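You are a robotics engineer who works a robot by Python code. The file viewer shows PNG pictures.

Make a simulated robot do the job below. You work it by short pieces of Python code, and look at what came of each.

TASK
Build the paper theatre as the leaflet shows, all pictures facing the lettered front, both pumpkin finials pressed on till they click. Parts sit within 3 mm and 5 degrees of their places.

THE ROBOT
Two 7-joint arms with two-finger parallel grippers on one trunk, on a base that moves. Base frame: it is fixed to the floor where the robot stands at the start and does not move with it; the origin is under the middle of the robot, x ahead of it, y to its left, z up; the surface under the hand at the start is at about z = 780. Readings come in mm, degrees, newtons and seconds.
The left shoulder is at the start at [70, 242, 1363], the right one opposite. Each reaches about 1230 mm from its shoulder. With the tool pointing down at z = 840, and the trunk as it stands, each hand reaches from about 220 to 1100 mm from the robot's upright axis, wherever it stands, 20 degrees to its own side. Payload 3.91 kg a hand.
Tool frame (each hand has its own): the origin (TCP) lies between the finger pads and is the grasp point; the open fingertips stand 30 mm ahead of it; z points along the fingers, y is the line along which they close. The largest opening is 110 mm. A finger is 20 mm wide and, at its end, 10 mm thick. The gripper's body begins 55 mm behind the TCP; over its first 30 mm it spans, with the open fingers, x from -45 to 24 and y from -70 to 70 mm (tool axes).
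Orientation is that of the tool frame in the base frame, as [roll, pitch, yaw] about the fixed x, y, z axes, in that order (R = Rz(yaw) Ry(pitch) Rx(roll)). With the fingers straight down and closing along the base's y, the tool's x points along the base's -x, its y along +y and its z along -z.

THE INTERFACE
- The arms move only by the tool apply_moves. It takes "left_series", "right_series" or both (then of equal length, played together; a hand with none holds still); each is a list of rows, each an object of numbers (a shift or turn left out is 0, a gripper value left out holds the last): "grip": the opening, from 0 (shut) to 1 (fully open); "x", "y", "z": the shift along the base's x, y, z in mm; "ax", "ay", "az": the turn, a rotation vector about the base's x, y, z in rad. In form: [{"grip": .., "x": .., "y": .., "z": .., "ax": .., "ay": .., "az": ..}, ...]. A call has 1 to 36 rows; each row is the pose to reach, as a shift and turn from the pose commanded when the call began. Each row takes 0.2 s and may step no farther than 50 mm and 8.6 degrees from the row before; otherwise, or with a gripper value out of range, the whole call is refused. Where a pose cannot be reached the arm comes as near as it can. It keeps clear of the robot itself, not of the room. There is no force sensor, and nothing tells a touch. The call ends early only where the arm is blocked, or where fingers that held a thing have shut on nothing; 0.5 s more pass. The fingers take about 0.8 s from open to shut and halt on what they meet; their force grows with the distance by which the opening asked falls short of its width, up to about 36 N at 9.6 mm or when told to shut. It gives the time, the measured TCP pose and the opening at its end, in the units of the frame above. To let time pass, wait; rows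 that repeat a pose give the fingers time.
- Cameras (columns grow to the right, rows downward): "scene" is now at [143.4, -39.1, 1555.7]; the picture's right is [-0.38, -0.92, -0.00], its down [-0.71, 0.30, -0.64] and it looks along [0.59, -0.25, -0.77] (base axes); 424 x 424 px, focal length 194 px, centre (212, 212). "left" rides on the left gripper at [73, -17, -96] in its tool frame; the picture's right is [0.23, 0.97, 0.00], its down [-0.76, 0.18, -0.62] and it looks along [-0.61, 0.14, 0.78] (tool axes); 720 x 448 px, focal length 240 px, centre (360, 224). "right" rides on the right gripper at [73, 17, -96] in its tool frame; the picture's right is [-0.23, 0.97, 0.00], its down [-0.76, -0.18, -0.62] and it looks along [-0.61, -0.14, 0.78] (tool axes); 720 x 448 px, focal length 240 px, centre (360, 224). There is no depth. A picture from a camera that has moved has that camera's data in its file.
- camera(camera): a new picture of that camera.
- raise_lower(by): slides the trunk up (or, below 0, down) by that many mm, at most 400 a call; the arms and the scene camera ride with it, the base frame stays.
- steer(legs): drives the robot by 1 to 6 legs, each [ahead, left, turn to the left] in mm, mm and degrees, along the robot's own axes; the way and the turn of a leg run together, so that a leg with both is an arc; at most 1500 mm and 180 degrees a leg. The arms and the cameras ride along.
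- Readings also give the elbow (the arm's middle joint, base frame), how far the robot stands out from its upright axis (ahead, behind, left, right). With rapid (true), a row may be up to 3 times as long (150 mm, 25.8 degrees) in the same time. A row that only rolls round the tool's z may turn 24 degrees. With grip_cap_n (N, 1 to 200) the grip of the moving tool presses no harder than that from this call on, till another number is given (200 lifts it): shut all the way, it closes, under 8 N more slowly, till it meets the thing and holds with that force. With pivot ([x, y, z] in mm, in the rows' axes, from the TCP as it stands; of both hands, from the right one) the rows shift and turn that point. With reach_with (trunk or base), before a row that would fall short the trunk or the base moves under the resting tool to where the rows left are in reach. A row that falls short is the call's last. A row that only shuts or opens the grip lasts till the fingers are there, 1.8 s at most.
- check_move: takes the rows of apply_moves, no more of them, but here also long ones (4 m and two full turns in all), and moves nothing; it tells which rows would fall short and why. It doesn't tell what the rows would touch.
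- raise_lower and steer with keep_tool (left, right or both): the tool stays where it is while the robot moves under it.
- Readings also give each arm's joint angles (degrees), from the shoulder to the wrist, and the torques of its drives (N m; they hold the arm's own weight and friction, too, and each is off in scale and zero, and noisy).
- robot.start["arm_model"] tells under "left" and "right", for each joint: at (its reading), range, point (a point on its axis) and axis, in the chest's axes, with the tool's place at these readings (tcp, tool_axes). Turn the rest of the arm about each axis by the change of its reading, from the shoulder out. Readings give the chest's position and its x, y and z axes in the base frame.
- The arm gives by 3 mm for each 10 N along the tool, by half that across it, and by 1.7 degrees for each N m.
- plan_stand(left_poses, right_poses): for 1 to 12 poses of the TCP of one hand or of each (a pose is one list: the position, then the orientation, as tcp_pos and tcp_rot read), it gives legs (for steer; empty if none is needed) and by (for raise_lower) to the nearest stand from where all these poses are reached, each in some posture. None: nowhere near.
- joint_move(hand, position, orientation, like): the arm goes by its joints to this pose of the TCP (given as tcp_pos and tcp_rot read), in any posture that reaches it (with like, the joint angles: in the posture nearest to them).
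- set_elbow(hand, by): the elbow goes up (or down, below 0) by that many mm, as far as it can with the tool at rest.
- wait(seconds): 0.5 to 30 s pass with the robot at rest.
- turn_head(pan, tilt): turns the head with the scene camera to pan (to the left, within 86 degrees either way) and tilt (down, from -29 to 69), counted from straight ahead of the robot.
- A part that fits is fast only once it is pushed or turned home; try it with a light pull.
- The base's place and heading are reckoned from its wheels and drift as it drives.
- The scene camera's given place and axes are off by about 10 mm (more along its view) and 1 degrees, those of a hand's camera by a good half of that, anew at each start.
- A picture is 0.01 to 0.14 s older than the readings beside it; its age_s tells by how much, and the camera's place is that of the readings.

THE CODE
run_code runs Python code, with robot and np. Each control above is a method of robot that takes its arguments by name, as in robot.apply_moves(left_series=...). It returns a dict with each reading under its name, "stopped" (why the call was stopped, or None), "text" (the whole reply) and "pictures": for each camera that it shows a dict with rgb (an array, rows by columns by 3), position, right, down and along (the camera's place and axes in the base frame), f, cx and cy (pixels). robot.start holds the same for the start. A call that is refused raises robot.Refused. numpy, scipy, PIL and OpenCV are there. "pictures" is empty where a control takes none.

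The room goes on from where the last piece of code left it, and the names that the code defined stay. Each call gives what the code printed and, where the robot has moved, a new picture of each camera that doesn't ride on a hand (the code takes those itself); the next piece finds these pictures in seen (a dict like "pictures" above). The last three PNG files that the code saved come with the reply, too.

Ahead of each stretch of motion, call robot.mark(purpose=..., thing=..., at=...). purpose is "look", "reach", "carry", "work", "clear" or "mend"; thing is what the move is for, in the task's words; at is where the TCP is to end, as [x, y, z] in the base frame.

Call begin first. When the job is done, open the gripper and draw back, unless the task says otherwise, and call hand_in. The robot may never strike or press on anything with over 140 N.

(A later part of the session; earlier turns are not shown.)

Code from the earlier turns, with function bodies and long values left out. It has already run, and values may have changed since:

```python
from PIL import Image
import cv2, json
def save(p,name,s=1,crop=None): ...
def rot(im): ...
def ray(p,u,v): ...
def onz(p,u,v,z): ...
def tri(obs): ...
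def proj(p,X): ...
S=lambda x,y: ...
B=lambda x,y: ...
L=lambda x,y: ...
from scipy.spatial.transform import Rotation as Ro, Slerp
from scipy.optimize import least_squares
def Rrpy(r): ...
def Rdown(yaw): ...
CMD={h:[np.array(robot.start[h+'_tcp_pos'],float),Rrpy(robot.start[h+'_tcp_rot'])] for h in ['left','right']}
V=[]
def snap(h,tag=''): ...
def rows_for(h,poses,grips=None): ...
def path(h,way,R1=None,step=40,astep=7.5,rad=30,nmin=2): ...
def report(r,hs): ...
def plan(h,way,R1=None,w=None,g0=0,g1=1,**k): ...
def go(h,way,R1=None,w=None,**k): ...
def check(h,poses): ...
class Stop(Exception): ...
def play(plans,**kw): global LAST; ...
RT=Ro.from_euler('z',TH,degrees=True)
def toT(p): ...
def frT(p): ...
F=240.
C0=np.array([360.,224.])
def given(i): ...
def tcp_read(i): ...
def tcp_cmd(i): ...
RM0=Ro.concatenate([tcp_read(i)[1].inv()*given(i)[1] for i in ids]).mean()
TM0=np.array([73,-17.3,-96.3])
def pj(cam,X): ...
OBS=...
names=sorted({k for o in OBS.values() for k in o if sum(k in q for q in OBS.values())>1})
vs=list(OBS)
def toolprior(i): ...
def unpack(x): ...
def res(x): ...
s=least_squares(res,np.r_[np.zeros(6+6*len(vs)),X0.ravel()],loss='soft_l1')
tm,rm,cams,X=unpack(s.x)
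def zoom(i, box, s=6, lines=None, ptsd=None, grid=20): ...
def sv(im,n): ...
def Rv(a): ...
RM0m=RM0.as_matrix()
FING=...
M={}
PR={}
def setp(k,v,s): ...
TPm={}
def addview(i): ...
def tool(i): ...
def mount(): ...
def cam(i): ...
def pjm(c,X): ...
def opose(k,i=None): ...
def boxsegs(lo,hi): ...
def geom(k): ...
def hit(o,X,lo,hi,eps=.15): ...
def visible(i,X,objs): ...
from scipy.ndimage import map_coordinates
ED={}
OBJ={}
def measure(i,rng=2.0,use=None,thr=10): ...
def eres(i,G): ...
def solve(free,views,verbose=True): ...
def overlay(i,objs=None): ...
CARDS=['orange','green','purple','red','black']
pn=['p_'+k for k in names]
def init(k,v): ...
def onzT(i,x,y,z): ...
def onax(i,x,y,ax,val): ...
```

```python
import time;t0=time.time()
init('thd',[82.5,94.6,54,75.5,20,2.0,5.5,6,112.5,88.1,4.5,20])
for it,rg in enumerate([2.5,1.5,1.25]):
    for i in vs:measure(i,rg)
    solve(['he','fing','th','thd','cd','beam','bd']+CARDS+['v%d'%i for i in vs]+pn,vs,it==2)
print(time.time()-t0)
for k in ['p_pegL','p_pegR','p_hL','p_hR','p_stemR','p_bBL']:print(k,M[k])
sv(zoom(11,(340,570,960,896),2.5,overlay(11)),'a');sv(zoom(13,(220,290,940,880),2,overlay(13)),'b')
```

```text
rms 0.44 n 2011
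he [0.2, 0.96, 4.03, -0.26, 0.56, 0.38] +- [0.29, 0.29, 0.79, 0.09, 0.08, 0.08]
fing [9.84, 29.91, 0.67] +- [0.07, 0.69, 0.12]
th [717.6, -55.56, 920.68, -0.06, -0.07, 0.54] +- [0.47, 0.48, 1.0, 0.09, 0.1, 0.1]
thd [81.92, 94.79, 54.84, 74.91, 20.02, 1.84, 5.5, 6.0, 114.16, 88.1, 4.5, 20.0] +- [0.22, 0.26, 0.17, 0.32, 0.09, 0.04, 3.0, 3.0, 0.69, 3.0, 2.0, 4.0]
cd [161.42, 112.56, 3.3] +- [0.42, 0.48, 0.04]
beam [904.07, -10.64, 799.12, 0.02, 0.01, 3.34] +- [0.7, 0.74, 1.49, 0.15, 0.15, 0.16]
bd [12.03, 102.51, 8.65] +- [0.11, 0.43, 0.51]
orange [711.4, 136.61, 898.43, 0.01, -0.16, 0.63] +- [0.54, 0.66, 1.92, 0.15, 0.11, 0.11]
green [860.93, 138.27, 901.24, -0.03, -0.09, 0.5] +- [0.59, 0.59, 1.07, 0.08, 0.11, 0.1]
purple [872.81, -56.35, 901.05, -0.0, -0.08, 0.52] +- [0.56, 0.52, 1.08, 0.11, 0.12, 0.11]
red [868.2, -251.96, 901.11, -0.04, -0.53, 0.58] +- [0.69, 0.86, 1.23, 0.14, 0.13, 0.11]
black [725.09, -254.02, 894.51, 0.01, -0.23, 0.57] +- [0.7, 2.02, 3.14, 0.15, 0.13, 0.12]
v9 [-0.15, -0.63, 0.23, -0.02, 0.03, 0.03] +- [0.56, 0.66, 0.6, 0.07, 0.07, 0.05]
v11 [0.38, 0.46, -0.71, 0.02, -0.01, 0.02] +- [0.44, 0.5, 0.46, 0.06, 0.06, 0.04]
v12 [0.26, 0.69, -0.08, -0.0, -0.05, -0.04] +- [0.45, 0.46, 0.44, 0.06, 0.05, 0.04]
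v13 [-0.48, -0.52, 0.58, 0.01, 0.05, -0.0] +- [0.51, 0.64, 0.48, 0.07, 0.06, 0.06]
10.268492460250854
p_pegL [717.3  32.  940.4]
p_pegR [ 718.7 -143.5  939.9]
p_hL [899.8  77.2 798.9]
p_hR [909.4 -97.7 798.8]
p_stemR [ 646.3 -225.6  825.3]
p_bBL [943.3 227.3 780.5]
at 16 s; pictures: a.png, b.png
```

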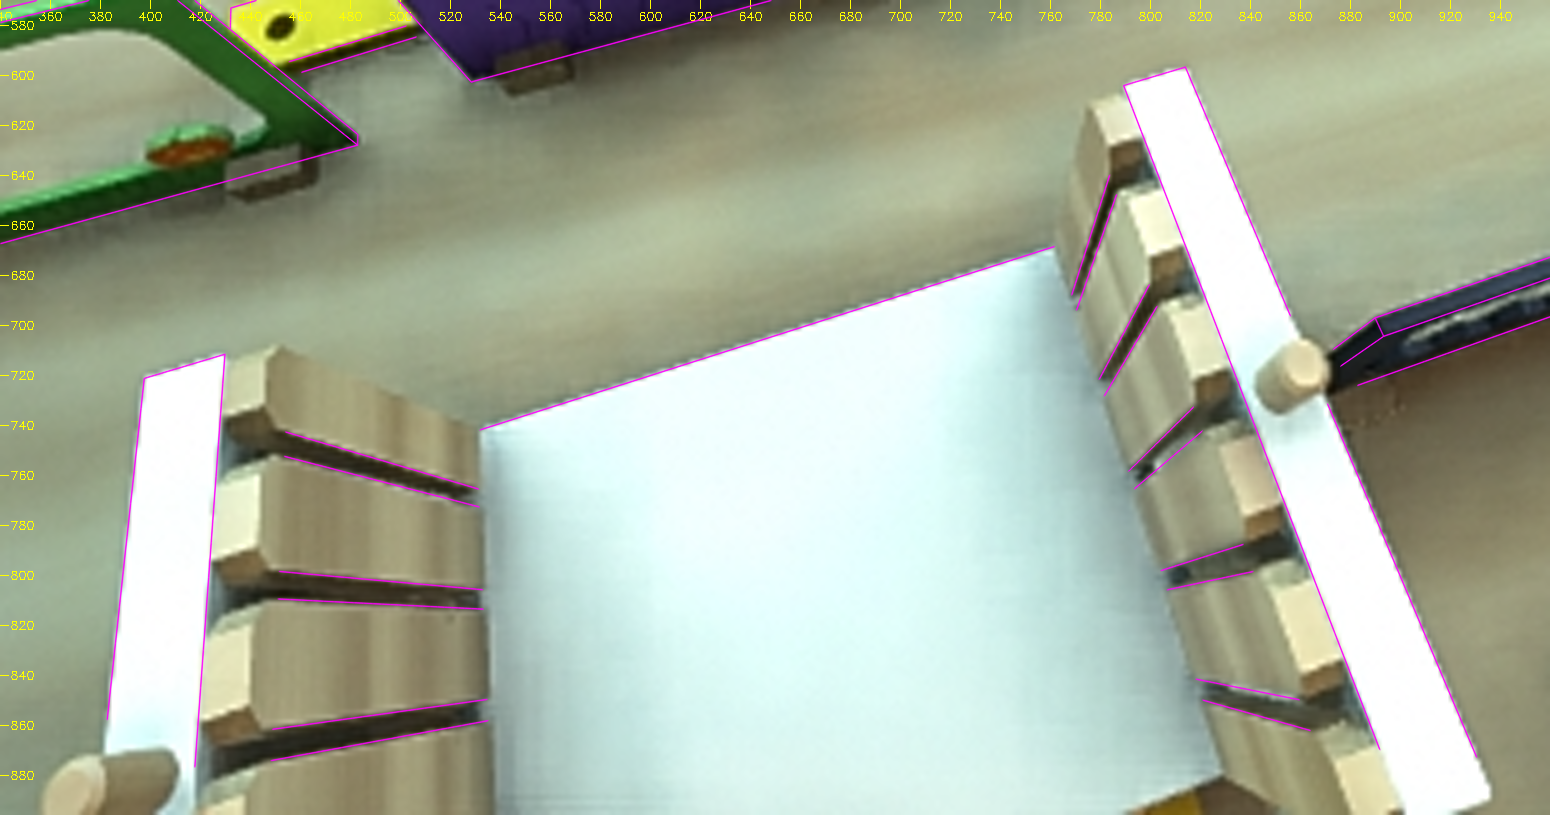

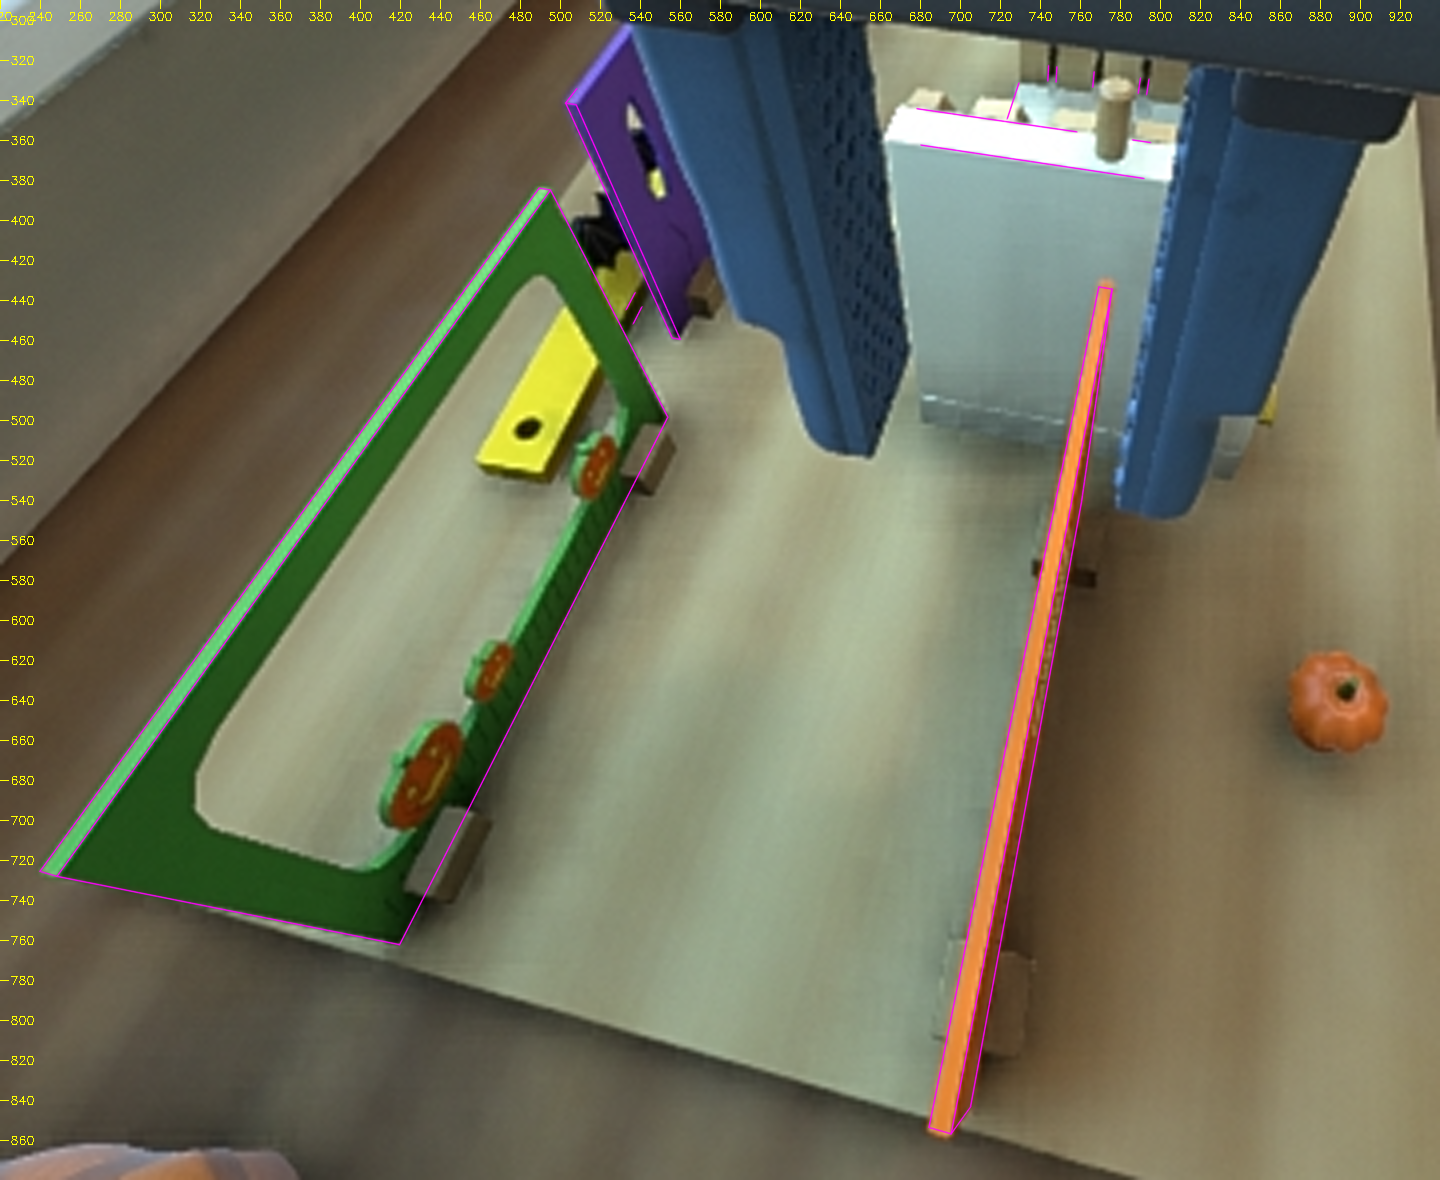

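```python
import inspect
def measure(i,rng=2.0,use=None,thr=10):
    objs=OBJ[i];im=rot(V[i]['rgb']).astype(float);c=cam(i);out={}
    for k in (use or objs):
        S,_=geom(k);p,R=opose(k,i);rec=[]
        for si,sg in enumerate(S):
            W=sg@R.T+p
            if (((W-c[0])@c[1])[:,2]<10).any():continue
            q=pjm(c,W);Lp=np.linalg.norm(q[1]-q[0])
            if Lp<3:continue
            n=int(min(30,max(3,Lp/4)));ts=(np.arange(n)+.5)/n;m=min(2/Lp,.48);ts=m+ts*(1-2*m);Xs=W[0]+ts[:,None]*(W[1]-W[0])
            ok=visible(i,Xs,objs);dn=(q[1]-q[0])/Lp;nn=np.array([-dn[1],dn[0]]);sp=1 if Lp>6 else .4
            for t,x in zip(ts[ok],pjm(c,Xs[ok])):
                o=np.arange(-rng-.5,rng+.51,.25);prof=0
                for a in(-sp,0,sp):
                    pp=x+o[:,None]*nn+a*dn-.5
                    prof=prof+np.stack([map_coordinates(im[...,ch],[pp[:,1],pp[:,0]],order=1) for ch in range(3)],1)/3
                g=np.linalg.norm(prof[4:]-prof[:-4],axis=1);oo=o[2:-2]
                pk=[j for j in range(1,len(g)-1) if g[j]>=g[j-1] and g[j]>g[j+1] and g[j]>thr and g[j]>.45*g.max()]
                if not pk:continue
                j=max(pk,key=lambda j:g[j]*np.exp(-(oo[j]/rng)**2));den=g[j-1]-2*g[j]+g[j+1]
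                e=oo[j]+.25*.5*(g[j-1]-g[j+1])/den
                rec.append([si,t,*(x+e*nn),*nn])
        if rec:out[k]=np.array(rec)
    ED[i]=out
for k in CARDS:
    M[k][2]=901.1;PR[k]=(M[k].copy(),np.array([20,20,.5,.1,3,5.]));PR[k][0][3]=0
M['black'][1]=-251
for it,rg in enumerate([2,1.25]):
    for i in vs:measure(i,rg)
    solve(['he','fing','th','thd','cd','beam','bd']+CARDS+['v%d'%i for i in vs]+pn,vs,it==1)
def off(i):
    p,R=tool(i);cp,cR=tcp_cmd(i);return p-cp,(Ro.from_matrix(R)*cR.inv()).as_rotvec(degrees=True)
r2=lambda a:np.round(a,2).tolist()
for i in vs:print(i,r2(off(i)[0]),r2(off(i)[1]))
OFF=np.array([-1.0,0,2.6]);OFFR=np.array([0,0.05,0.05])
def Rcmd(yaw,rx=0,ry=0): return RT*Ro.from_rotvec(np.array([rx,ry,0])-OFFR,degrees=True)*Rdown(90+yaw)
def Pc(p): return frT(np.array(p,float)-OFF)
def mark(pu,th,p): robot.mark(purpose=pu,thing=th,at=[round(float(x),1) for x in frT(p)])
g=M['orange'][:3]+[0,0,15]
mark('reach','orange backdrop card',g)
go('left',[Pc(g+[0,0,35]),Pc(g)],Rcmd(.58),w=20,step=22)
i=snap('left','at orange');addview(i);OBJ[i]=['th','beam']+CARDS
for rg in(3,1.5):measure(i,rg);solve(['v%d'%i],[i])
print(r2(off(i)[0]),r2(off(i)[1]),tool(i)[0]-g)
sv(zoom(i,(100,250,1300,896),1.3,overlay(i)),'a')
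```

```text
rms 0.44 n 2047
he [0.11, 1.13, 3.87, -0.2, 0.61, 0.4] +- [0.27, 0.25, 0.58, 0.08, 0.07, 0.08]
fing [9.84, 29.85, 0.67] +- [0.07, 0.53, 0.11]
th [717.59, -55.47, 920.72, -0.06, -0.01, 0.5] +- [0.46, 0.46, 0.35, 0.09, 0.09, 0.09]
thd [81.89, 94.76, 54.8, 74.87, 20.01, 1.84, 5.5, 5.99, 114.11, 88.1, 4.5, 20.0] +- [0.2, 0.22, 0.14, 0.29, 0.08, 0.04, 3.0, 3.0, 0.61, 3.0, 2.0, 4.0]
cd [161.64, 112.83, 3.26] +- [0.35, 0.41, 0.04]
beam [904.13, -10.68, 798.53, 0.02, 0.0, 3.33] +- [0.66, 0.7, 0.89, 0.15, 0.15, 0.16]
bd [12.04, 102.63, 8.63] +- [0.11, 0.41, 0.52]
orange [711.08, 136.84, 901.39, -0.01, -0.16, 0.59] +- [0.51, 0.55, 0.39, 0.09, 0.1, 0.1]
green [861.02, 138.29, 900.99, -0.02, -0.07, 0.45] +- [0.55, 0.57, 0.33, 0.07, 0.1, 0.09]
purple [872.77, -56.51, 900.86, 0.03, -0.05, 0.5] +- [0.53, 0.48, 0.3, 0.08, 0.11, 0.1]
red [868.0, -251.81, 901.08, -0.03, -0.48, 0.55] +- [0.65, 0.69, 0.38, 0.09, 0.12, 0.11]
black [724.34, -252.01, 901.14, 0.0, -0.29, 0.62] +- [0.6, 0.75, 0.44, 0.1, 0.11, 0.11]
v9 [-0.29, -0.69, 0.55, -0.04, 0.0, 0.01] +- [0.55, 0.61, 0.5, 0.07, 0.06, 0.05]
v11 [0.49, 0.57, -0.87, 0.02, -0.01, 0.0] +- [0.44, 0.47, 0.41, 0.06, 0.05, 0.04]
v12 [0.46, 0.72, -0.19, -0.01, -0.03, -0.04] +- [0.44, 0.45, 0.39, 0.06, 0.05, 0.04]
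v13 [-0.66, -0.61, 0.62, 0.04, 0.02, 0.03] +- [0.5, 0.59, 0.41, 0.07, 0.06, 0.05]
9 [-0.33, -0.62, 1.62] [-0.02, -0.02, 0.04]
11 [-1.44, 0.64, 2.77] [0.09, -0.07, 0.09]
12 [-1.8, 0.55, 3.4] [-0.19, -0.21, -0.14]
13 [-0.81, -0.16, 2.51] [0.02, 0.21, 0.23]
left t 17.8 pos [717.4, -93.4, 917.1] rot [-179.9, 0.0, 72.3] w 21.7 err [-1.5  1.5  3.3] [0.05, 0.14, 0.17] stopped None
   q [51.5, 60.6, -68.4, 104.8, 69.2, -82.2, -47.7] tau [33.09, 15.97, 18.89, -2.47, 0.77, 0.05, -0.4]
   elbow [433.3, 320.8, 1190.9] uv [ 309.9  441.2 1190.9]
view 14 left at orange cam in tool [ 71.3 -16.6 -97.1] [-607.  144.  782.]
rms 0.69 n 270
v14 [0.18, 0.81, -0.34, 0.02, 0.01, 0.01] +- [0.04, 0.07, 0.11, 0.04, 0.03, 0.02]
rms 0.44 n 253
v14 [0.18, 0.82, -0.37, 0.03, 0.0, 0.02] +- [0.04, 0.07, 0.11, 0.04, 0.03, 0.02]
[-1.26, 0.94, 3.34] [0.02, 0.16, 0.26] [-0.3  0.9  0.7]
at 18 s; pictures: scene, a.png
```

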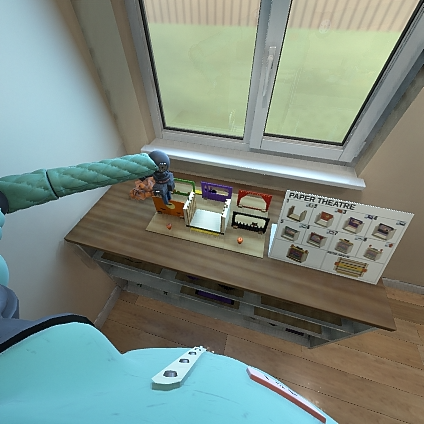

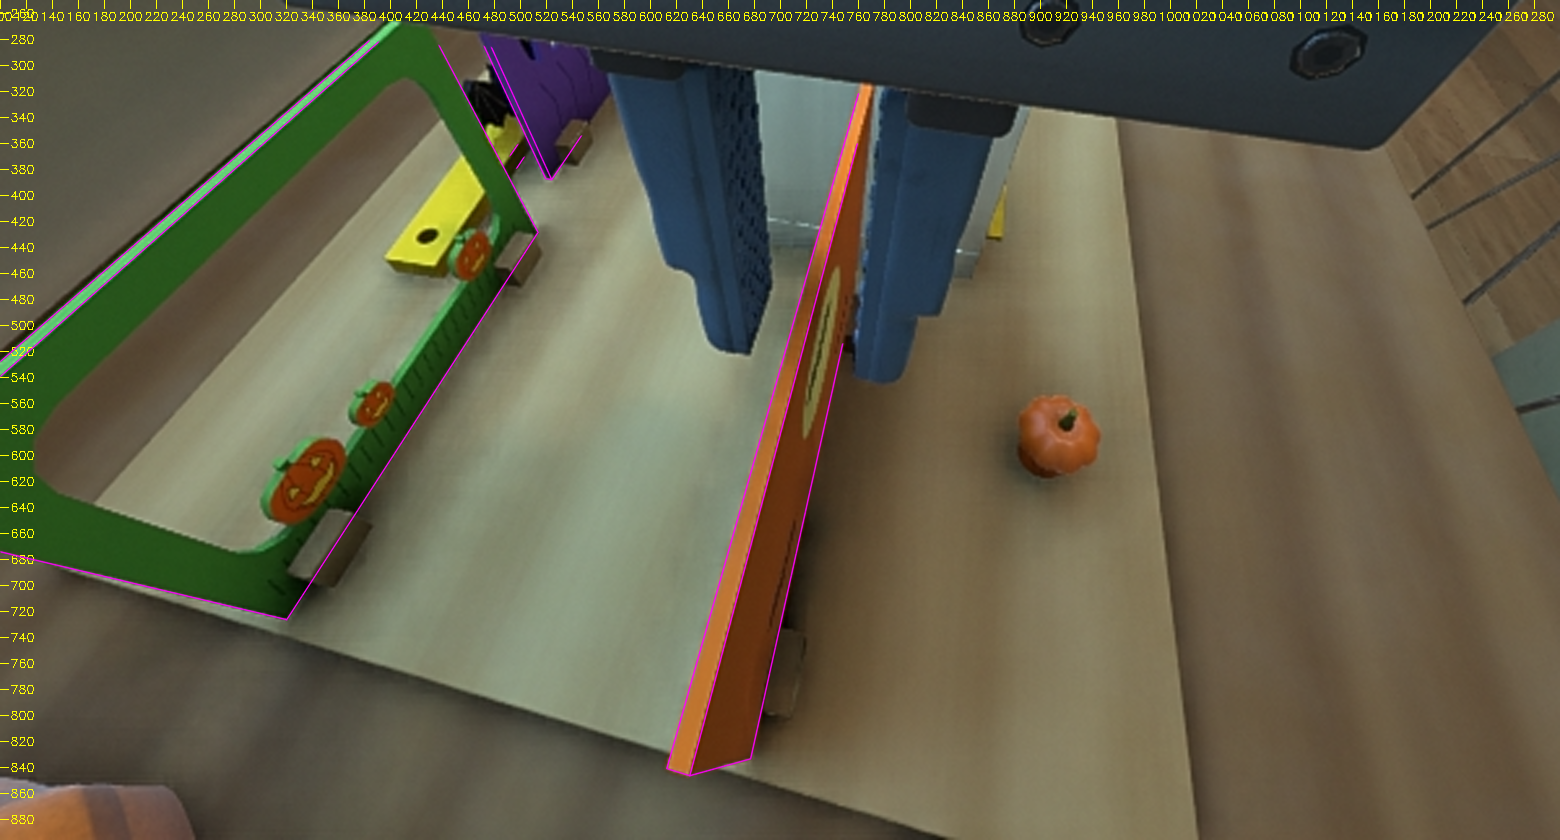

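```python
def grip(w,**kw): return play({'left':([(CMD['left'][0],CMD['left'][1])],[w/110])},**kw)
grip(0,grip_cap_n=25)
HB=np.array([[0,1,0],[1,0,0],[0,0,-1.]])
def hold(k,i):
    tp,tR=tool(i);B=tR@HB;p,R=opose(k)
    v=np.r_[B.T@(p-tp),Ro.from_matrix(B.T@R).as_rotvec(degrees=True)];print('before close',r2(v))
    v[0]=0;v[4]=0;v[5]=0
    setp('h_'+k,v,[1,.5,.5,.3,.6,.6])
STAT=['th','beam']+CARDS
def look(tag,held=None,rngs=(3.5,2,1.25),fit_held=True):
    i=snap('left',tag);addview(i);OBJ[i]=list(STAT)+(['h_'+held] if held else [])
    cp,cR=tcp_cmd(i)
    if np.linalg.norm(cp+OFF-TPm[i][0])<3.5: M['v%d'%i][:3]=.6*(cp+OFF-TPm[i][0])
    for rg in rngs:measure(i,rg);solve(['v%d'%i]+(['h_'+held] if held and fit_held else []),[i],rg==rngs[-1])
    print('off',r2(off(i)[0]),r2(off(i)[1]),'tool',r2(tool(i)[0]),{k:len(e) for k,e in ED[i].items()})
    return i
hold('orange',14);STAT.remove('orange')
i=look('orange gripped','orange')
sv(zoom(i,(400,280,1000,896),1.8,overlay(i)),'a')
```

```text
left t 19.3 pos [718.4, -93.4, 915.3] rot [-179.9, -0.1, 72.3] w 2.1 err [-0.5  1.5  1.5] [0.14, 0.11, 0.17] stopped None
   q [52.0, 60.7, -69.3, 104.8, 69.2, -81.8, -47.5] tau [31.84, 17.87, 19.88, -1.64, 0.69, -0.31, -0.5]
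   elbow [435.1, 318.6, 1194.1] uv [ 312.3  439.7 1194.1]
before close [0.28, -0.95, -15.74, -0.03, -0.27, -0.2]
view 15 left orange gripped cam in tool [ 71.8 -19.2 -97.8] [-607.  141.  782.]
rms 0.41 n 248
v15 [1.06, 0.18, 0.38, -0.0, -0.01, 0.03] +- [0.17, 0.18, 0.14, 0.04, 0.06, 0.05]
h_orange [0.08, -0.79, -15.89, -0.11, -0.07, -0.18] +- [0.13, 0.08, 0.49, 0.12, 0.07, 0.11]
off [-0.9, 0.83, 2.65] [0.08, 0.2, 0.22] tool [711.18, 137.67, 916.45] {'th': 15, 'beam': 7, 'green': 130, 'purple': 29, 'h_orange': 55}
at 19 s; pictures: scene, a.png
```

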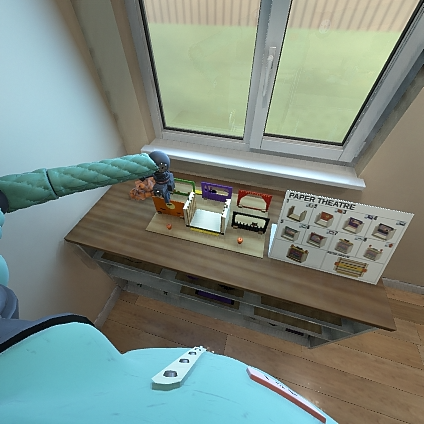

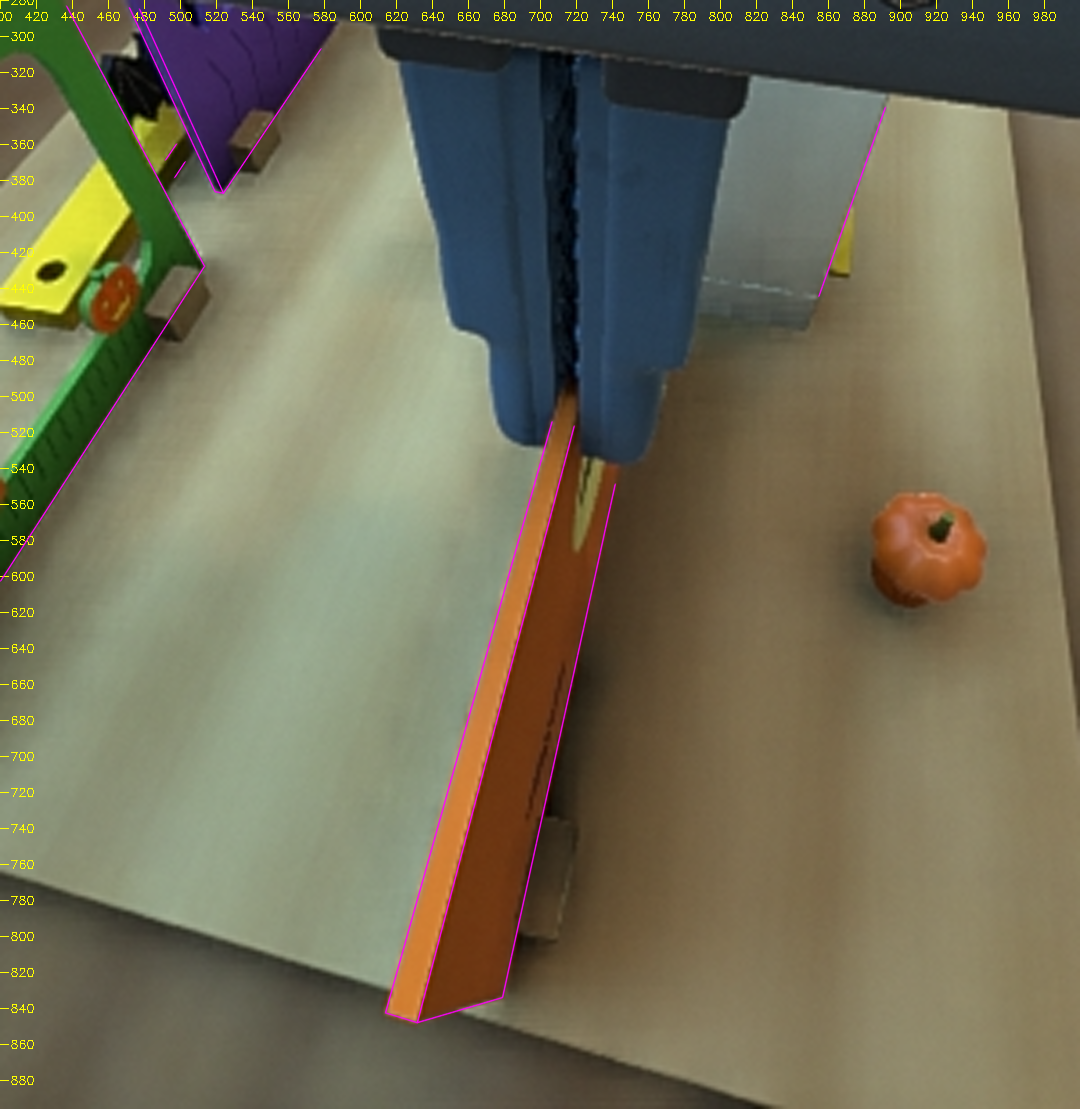

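```python
OFF=np.array([-1.2,.6,2.9]);OFFR=np.array([0,0.05,0.05])
def target(k,local):
    # tool pose that puts held k at 'local' in the theatre frame
    p,R=opose('th');m=M['h_'+k];B=R@Rv(m[3:]).T
    return p+R@np.array(local,float)-B@m[:3],B@HB
def Rc(Rt): return RT*Ro.from_rotvec(-OFFR,degrees=True)*Ro.from_matrix(Rt)
def rel(k,i,su):
    p,R=opose('h_'+k,i);tp,tR=opose('th');w,h,t=M['cd']
    for n,q in [('botL',[0,w/2,-h]),('botR',[0,-w/2,-h]),('topL',[0,w/2,0]),('topR',[0,-w/2,0])]:print(n,r2(tR.T@(p+R@q-tp)-[su,0,0]),end=' ')
    print()
tp,tR=target('orange',[40,0,112.8+7]);p0=tool(15)[0]
mark('carry','orange backdrop card into the rearmost slot',tp-[0,0,121])
go('left',[Pc(p0+[0,0,60]),Pc([745,133,1078]),Pc([tp[0],tp[1],1078]),Pc(tp)],Rc(tR),step=38,rad=35)
i=look('orange above slot','orange');rel('orange',i,40)
sv(zoom(i,(480,300,1100,896),2,overlay(i)),'a');save(rot(V[i]['rgb']),'b.png',2)
```

```text
left t 22.0 pos [700.5, -290.4, 1055.4] rot [-179.9, 0.1, 72.3] w 2.1 err [-2.1  1.1  1.9] [-0.11, 0.13, 0.07] stopped None
   q [63.3, 44.7, -67.5, 106.6, 72.7, -97.6, -32.9] tau [42.34, 6.23, 20.08, -4.48, 0.6, -0.06, -0.48]
   elbow [529.8, 182.7, 1193.5] uv [ 445.   340.6 1193.5]
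view 16 left orange above slot cam in tool [ 72.7 -16.5 -96.9] [-608.  142.  781.]
rms 0.47 n 410
v16 [0.69, -0.28, -0.14, 0.03, -0.03, 0.04] +- [0.17, 0.16, 0.13, 0.05, 0.04, 0.02]
h_orange [0.07, -0.83, -15.88, -0.01, -0.12, -0.2] +- [0.13, 0.08, 0.49, 0.13, 0.06, 0.11]
off [-1.25, -0.15, 2.11] [-0.18, 0.04, 0.09] tool [757.45, -54.97, 1055.64] {'th': 162, 'beam': 19, 'green': 27, 'purple': 107, 'red': 15, 'black': 13, 'h_orange': 55}
botL [0.02, 79.82, 6.09] botR [0.08, -81.82, 6.31] topL [-0.09, 79.98, 118.92] topR [-0.03, -81.66, 119.15]
at 22 s; pictures: scene, a.png, b.png
```

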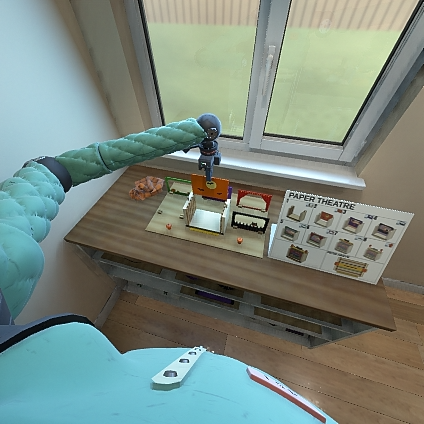

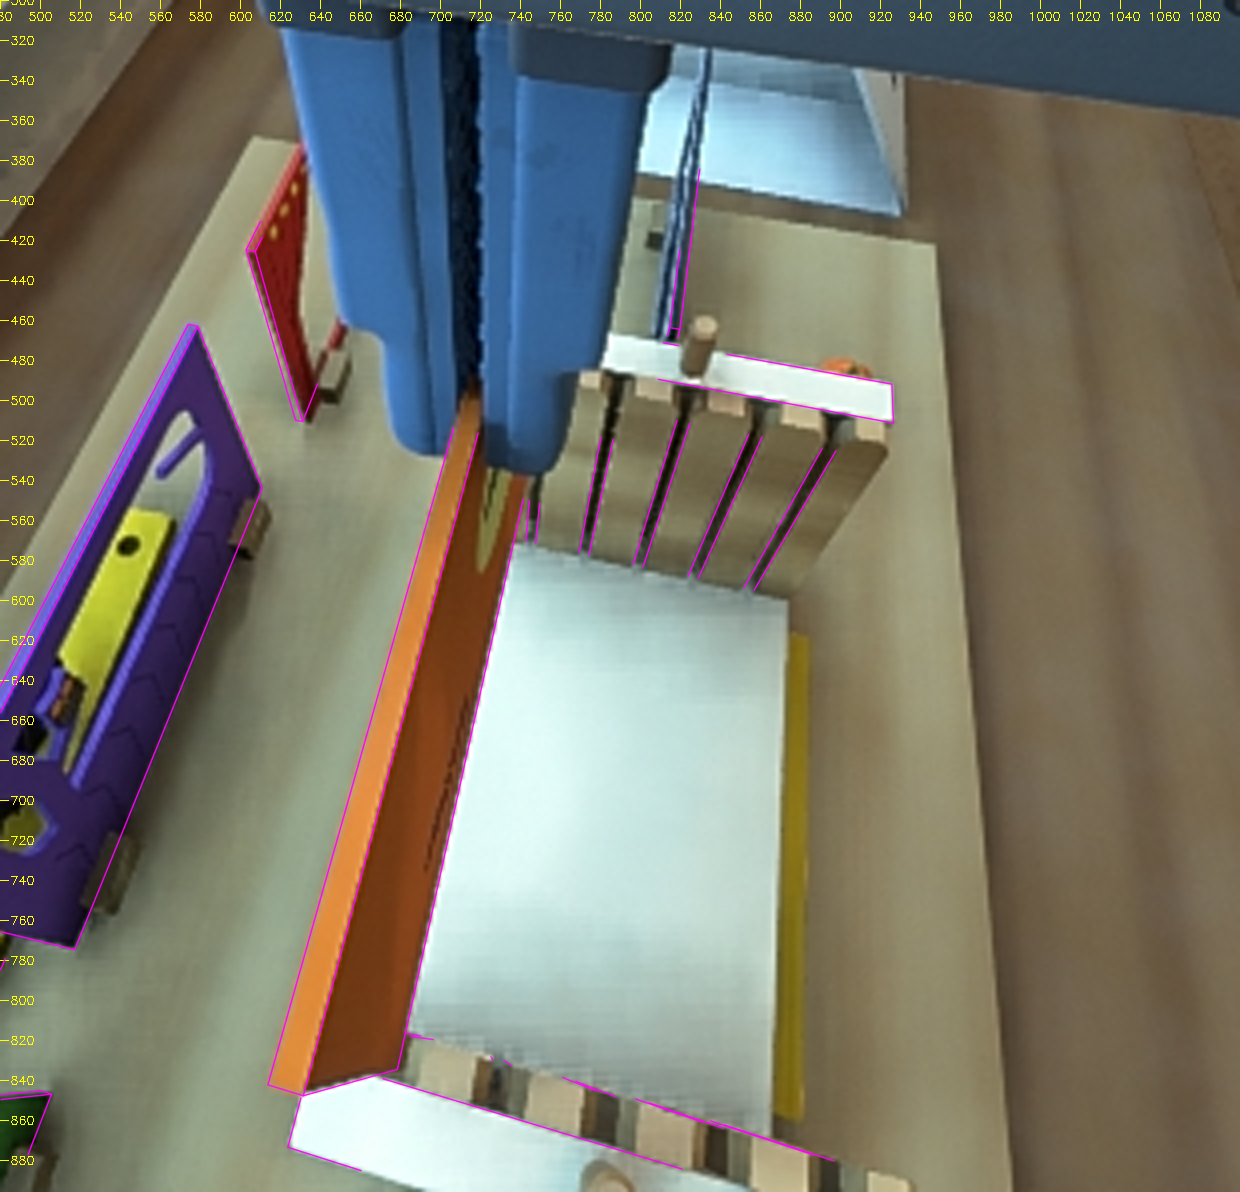

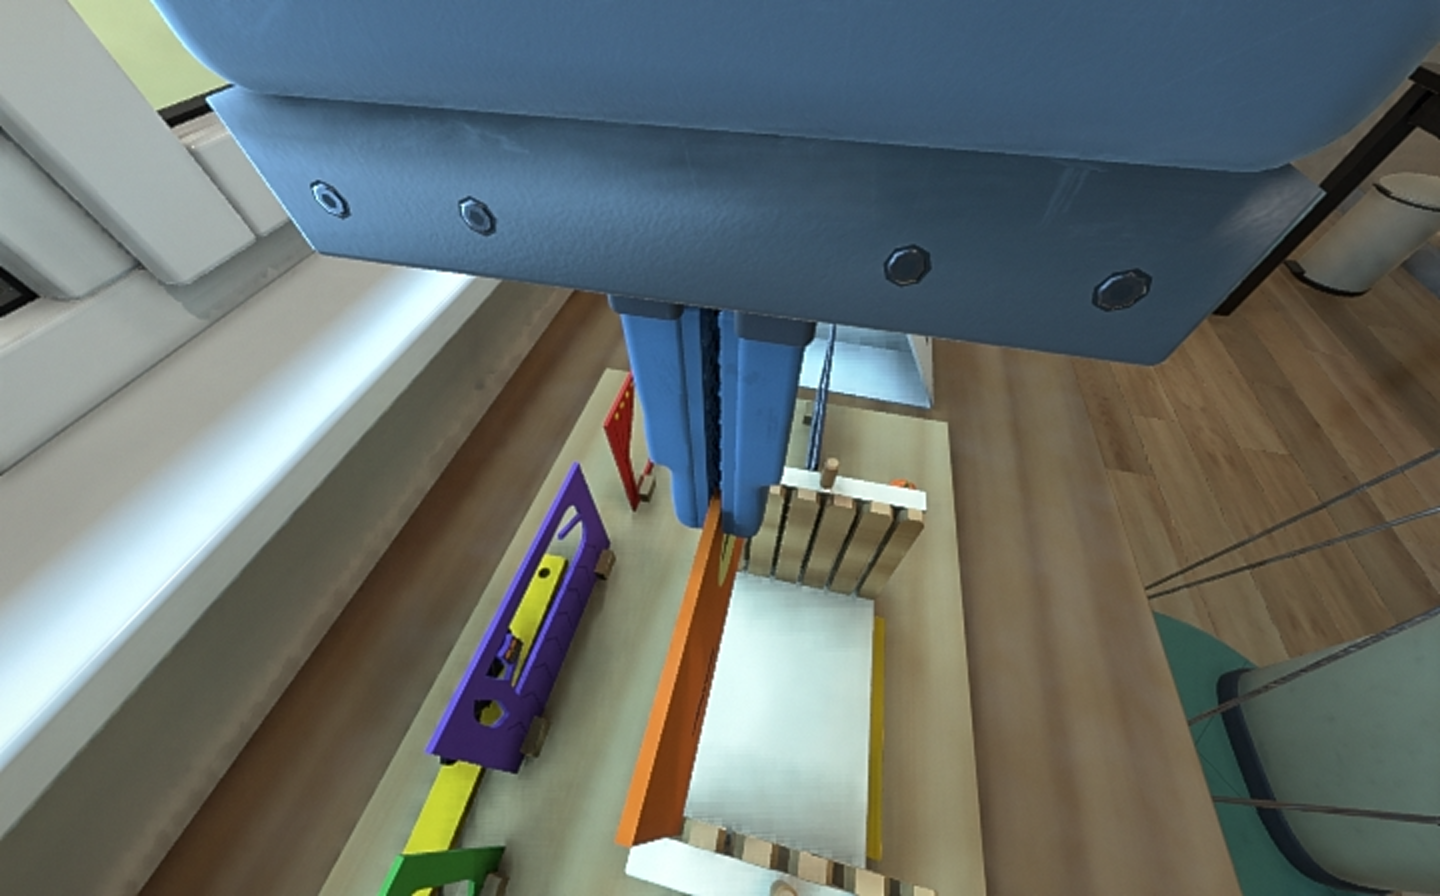

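```python
def lower(k,i,su,ztop,first=4,step=9,dv=0):
    p,R=opose('h_'+k,i);tp,tR=opose('th');w,h,t=M['cd']
    top=tR.T@(p-tp);d=min(h,max(top[2],0));e=tR.T@(p+R@[0,0,-d]-tp)-[su,dv,0]
    c=toT(CMD['left'][0]);corr=tR@[-e[0],-e[1],0];print('corr',r2(corr))
    a=frT(c+corr+[0,0,-first]);b=frT(c+corr+tR@[0,0,ztop-top[2]]);n=int(np.ceil(np.linalg.norm(b-a)/step))
    w_=np.ones(n+1);w_[0]=.5;w_[-1]=.5;f=np.cumsum(w_)/w_.sum()
    return play({'left':([(a,CMD['left'][1])]+[(a+(b-a)*x,CMD['left'][1]) for x in f],None)})
lower('orange',16,40,112.8-16,first=3,step=7)
i=look('orange in mouth','orange');rel('orange',i,40)
sv(zoom(i,(480,300,1100,896),2,overlay(i)),'a');sv(zoom(i,(580,780,780,896),7),'b')
```

```text
corr [-0.06, 1.0, -0.0]
left t 23.5 pos [701.5, -288.9, 1033.6] rot [-179.9, 0.1, 72.3] w 2.1 err [-1.4  1.7  2.3] [-0.11, 0.13, 0.07] stopped None
   q [62.1, 44.6, -68.1, 105.9, 71.4, -96.2, -33.4] tau [40.31, 5.05, 19.71, -3.16, 0.48, -0.17, -0.41]
   elbow [526.3, 183.9, 1185.5] uv [ 441.3  340.6 1185.5]
view 17 left orange in mouth cam in tool [ 71.3 -17.5 -96.8] [-607.  141.  782.]
rms 0.44 n 419
v17 [0.67, 0.16, 0.38, 0.02, -0.03, 0.04] +- [0.15, 0.13, 0.12, 0.04, 0.04, 0.02]
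h_orange [0.08, -0.85, -15.87, -0.06, -0.15, -0.19] +- [0.13, 0.09, 0.49, 0.14, 0.06, 0.11]
off [-1.29, 0.41, 2.97] [-0.16, 0.06, 0.07] tool [757.34, -53.43, 1034.26] {'th': 163, 'beam': 19, 'green': 32, 'purple': 110, 'red': 17, 'black': 12, 'h_orange': 54}
botL [0.0, 81.31, -15.32] botR [0.01, -80.33, -15.02] topL [-0.15, 81.53, 97.51] topR [-0.14, -80.12, 97.82]
at 23 s; pictures: scene, a.png, b.png
```

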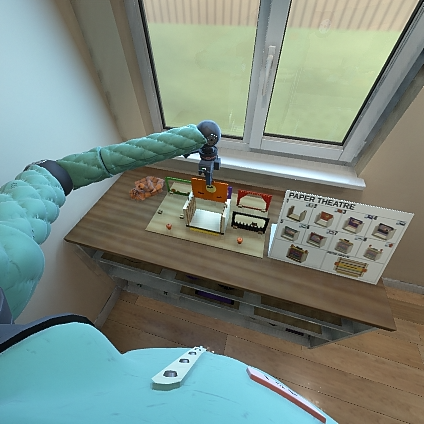

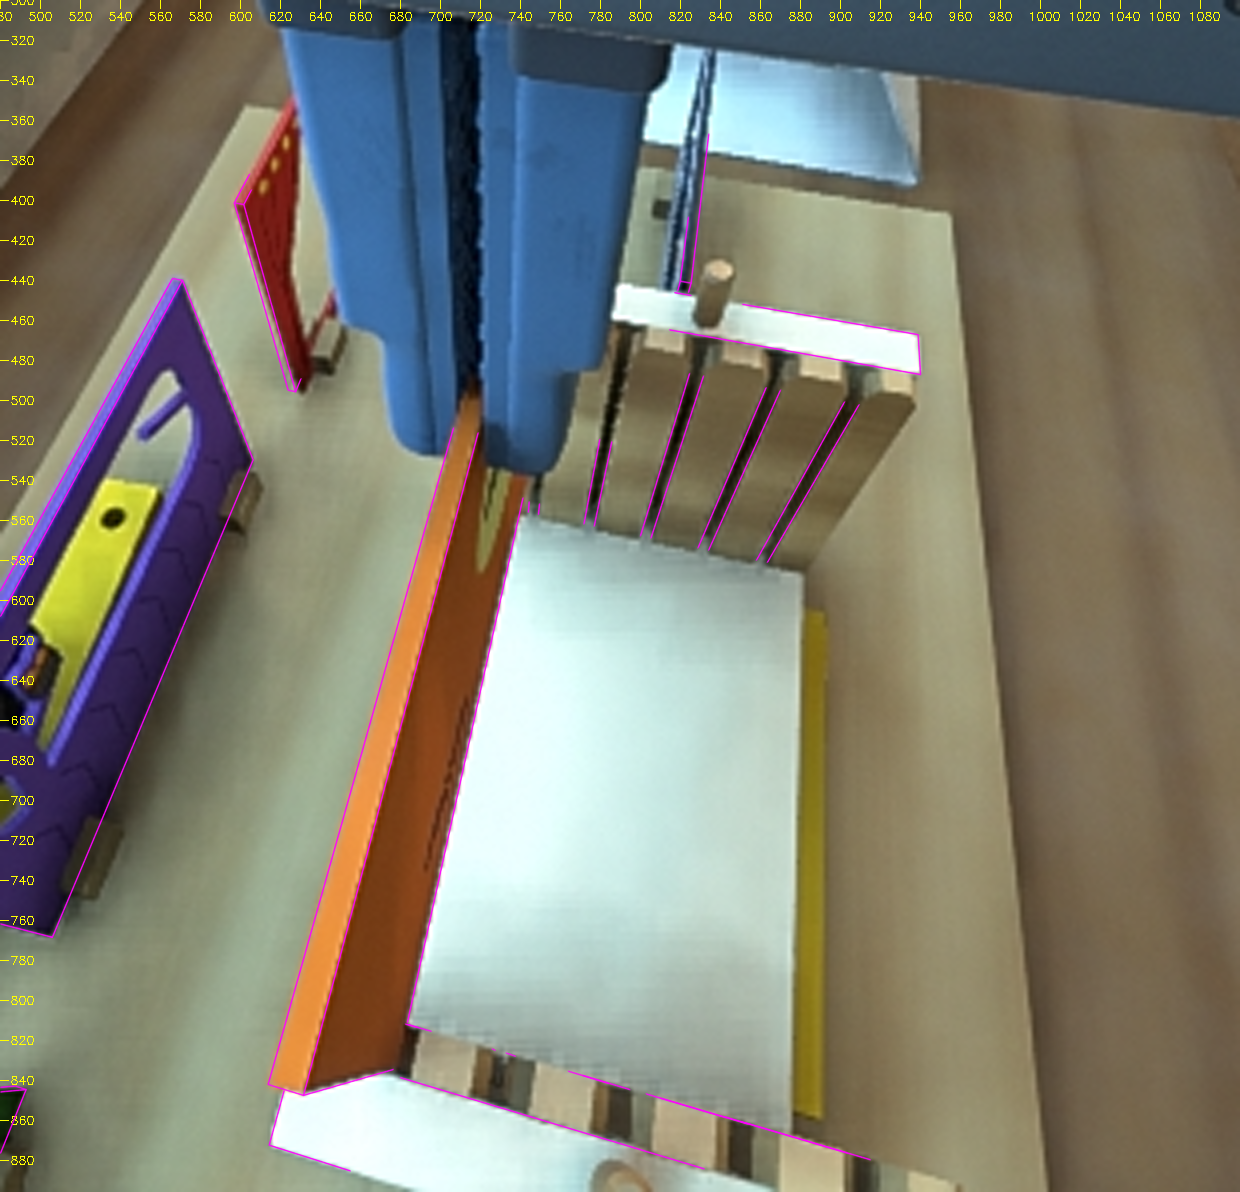

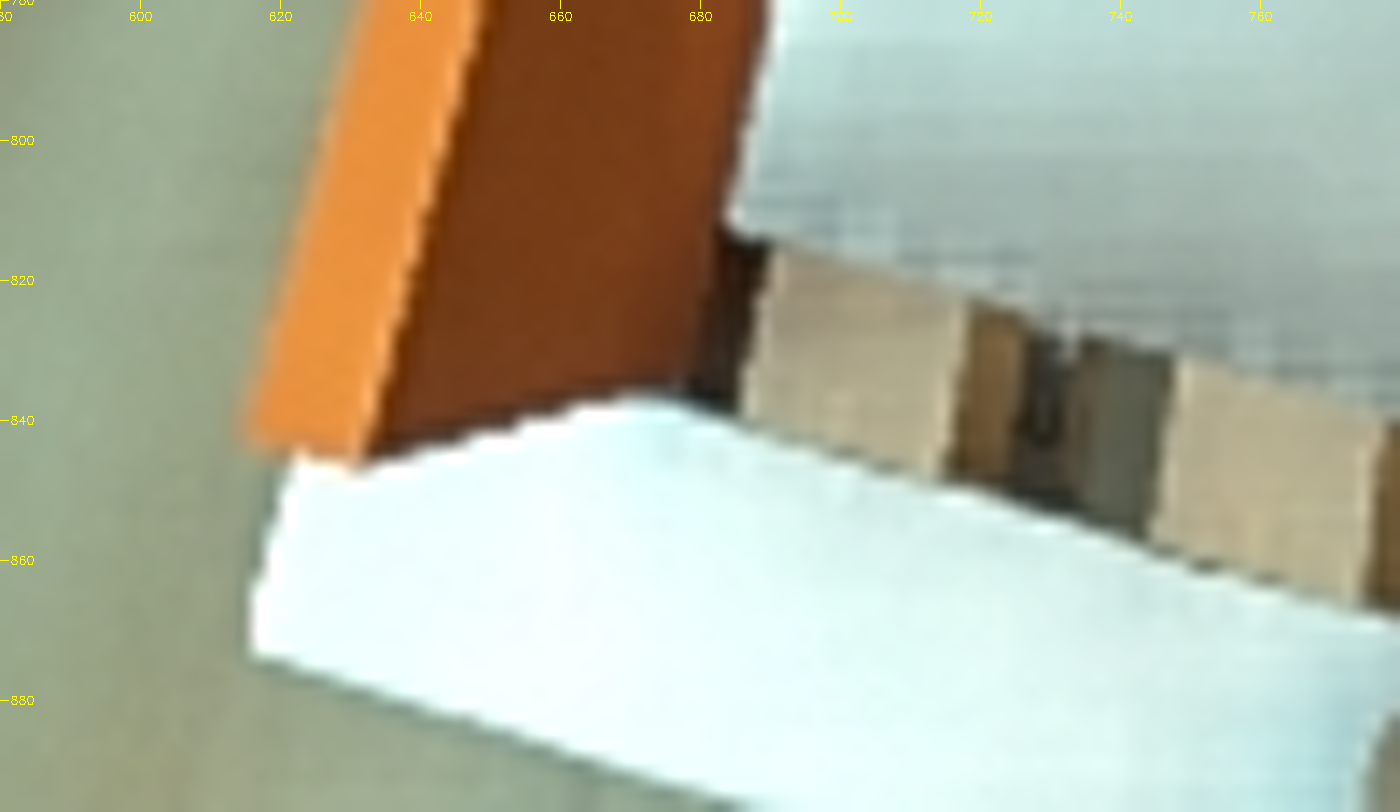

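```python
lower('orange',17,40,-1.3,first=6,step=16)
i=look('orange down','orange');rel('orange',i,40)
sv(zoom(i,(380,280,1200,896),1.9,overlay(i)),'a')
```

```text
corr [0.02, -0.52, 0.0]
left t 25.6 pos [701.5, -290.3, 934.2] rot [-179.9, 0.1, 72.3] w 2.1 err [-1.2  0.9  1.9] [-0.11, 0.13, 0.07] stopped None
   q [57.0, 43.4, -71.4, 101.9, 66.0, -89.4, -35.2] tau [42.02, 8.36, 19.68, -0.78, 0.72, 0.09, -0.48]
   elbow [512.6, 180.5, 1149.8] uv [ 429.4  333.1 1149.8]
view 18 left orange down cam in tool [ 71.5 -17.4 -95.9] [-608.  141.  782.]
rms 0.51 n 418
v18 [-0.36, -0.27, 0.97, 0.1, -0.04, 0.09] +- [0.06, 0.05, 0.09, 0.03, 0.03, 0.02]
h_orange [0.06, -0.78, -15.81, -0.04, 0.04, -0.2] +- [0.14, 0.09, 0.49, 0.3, 0.6, 0.14]
off [-1.87, -0.65, 2.68] [-0.08, 0.07, 0.12] tool [756.8, -55.12, 935.0] {'th': 156, 'beam': 19, 'green': 43, 'purple': 142, 'red': 17, 'h_orange': 29}
botL [-1.05, 80.03, -114.39] botR [-0.94, -81.62, -114.36] topL [-0.81, 80.05, -1.56] topR [-0.69, -81.59, -1.52]
at 26 s; pictures: scene, a.png
```

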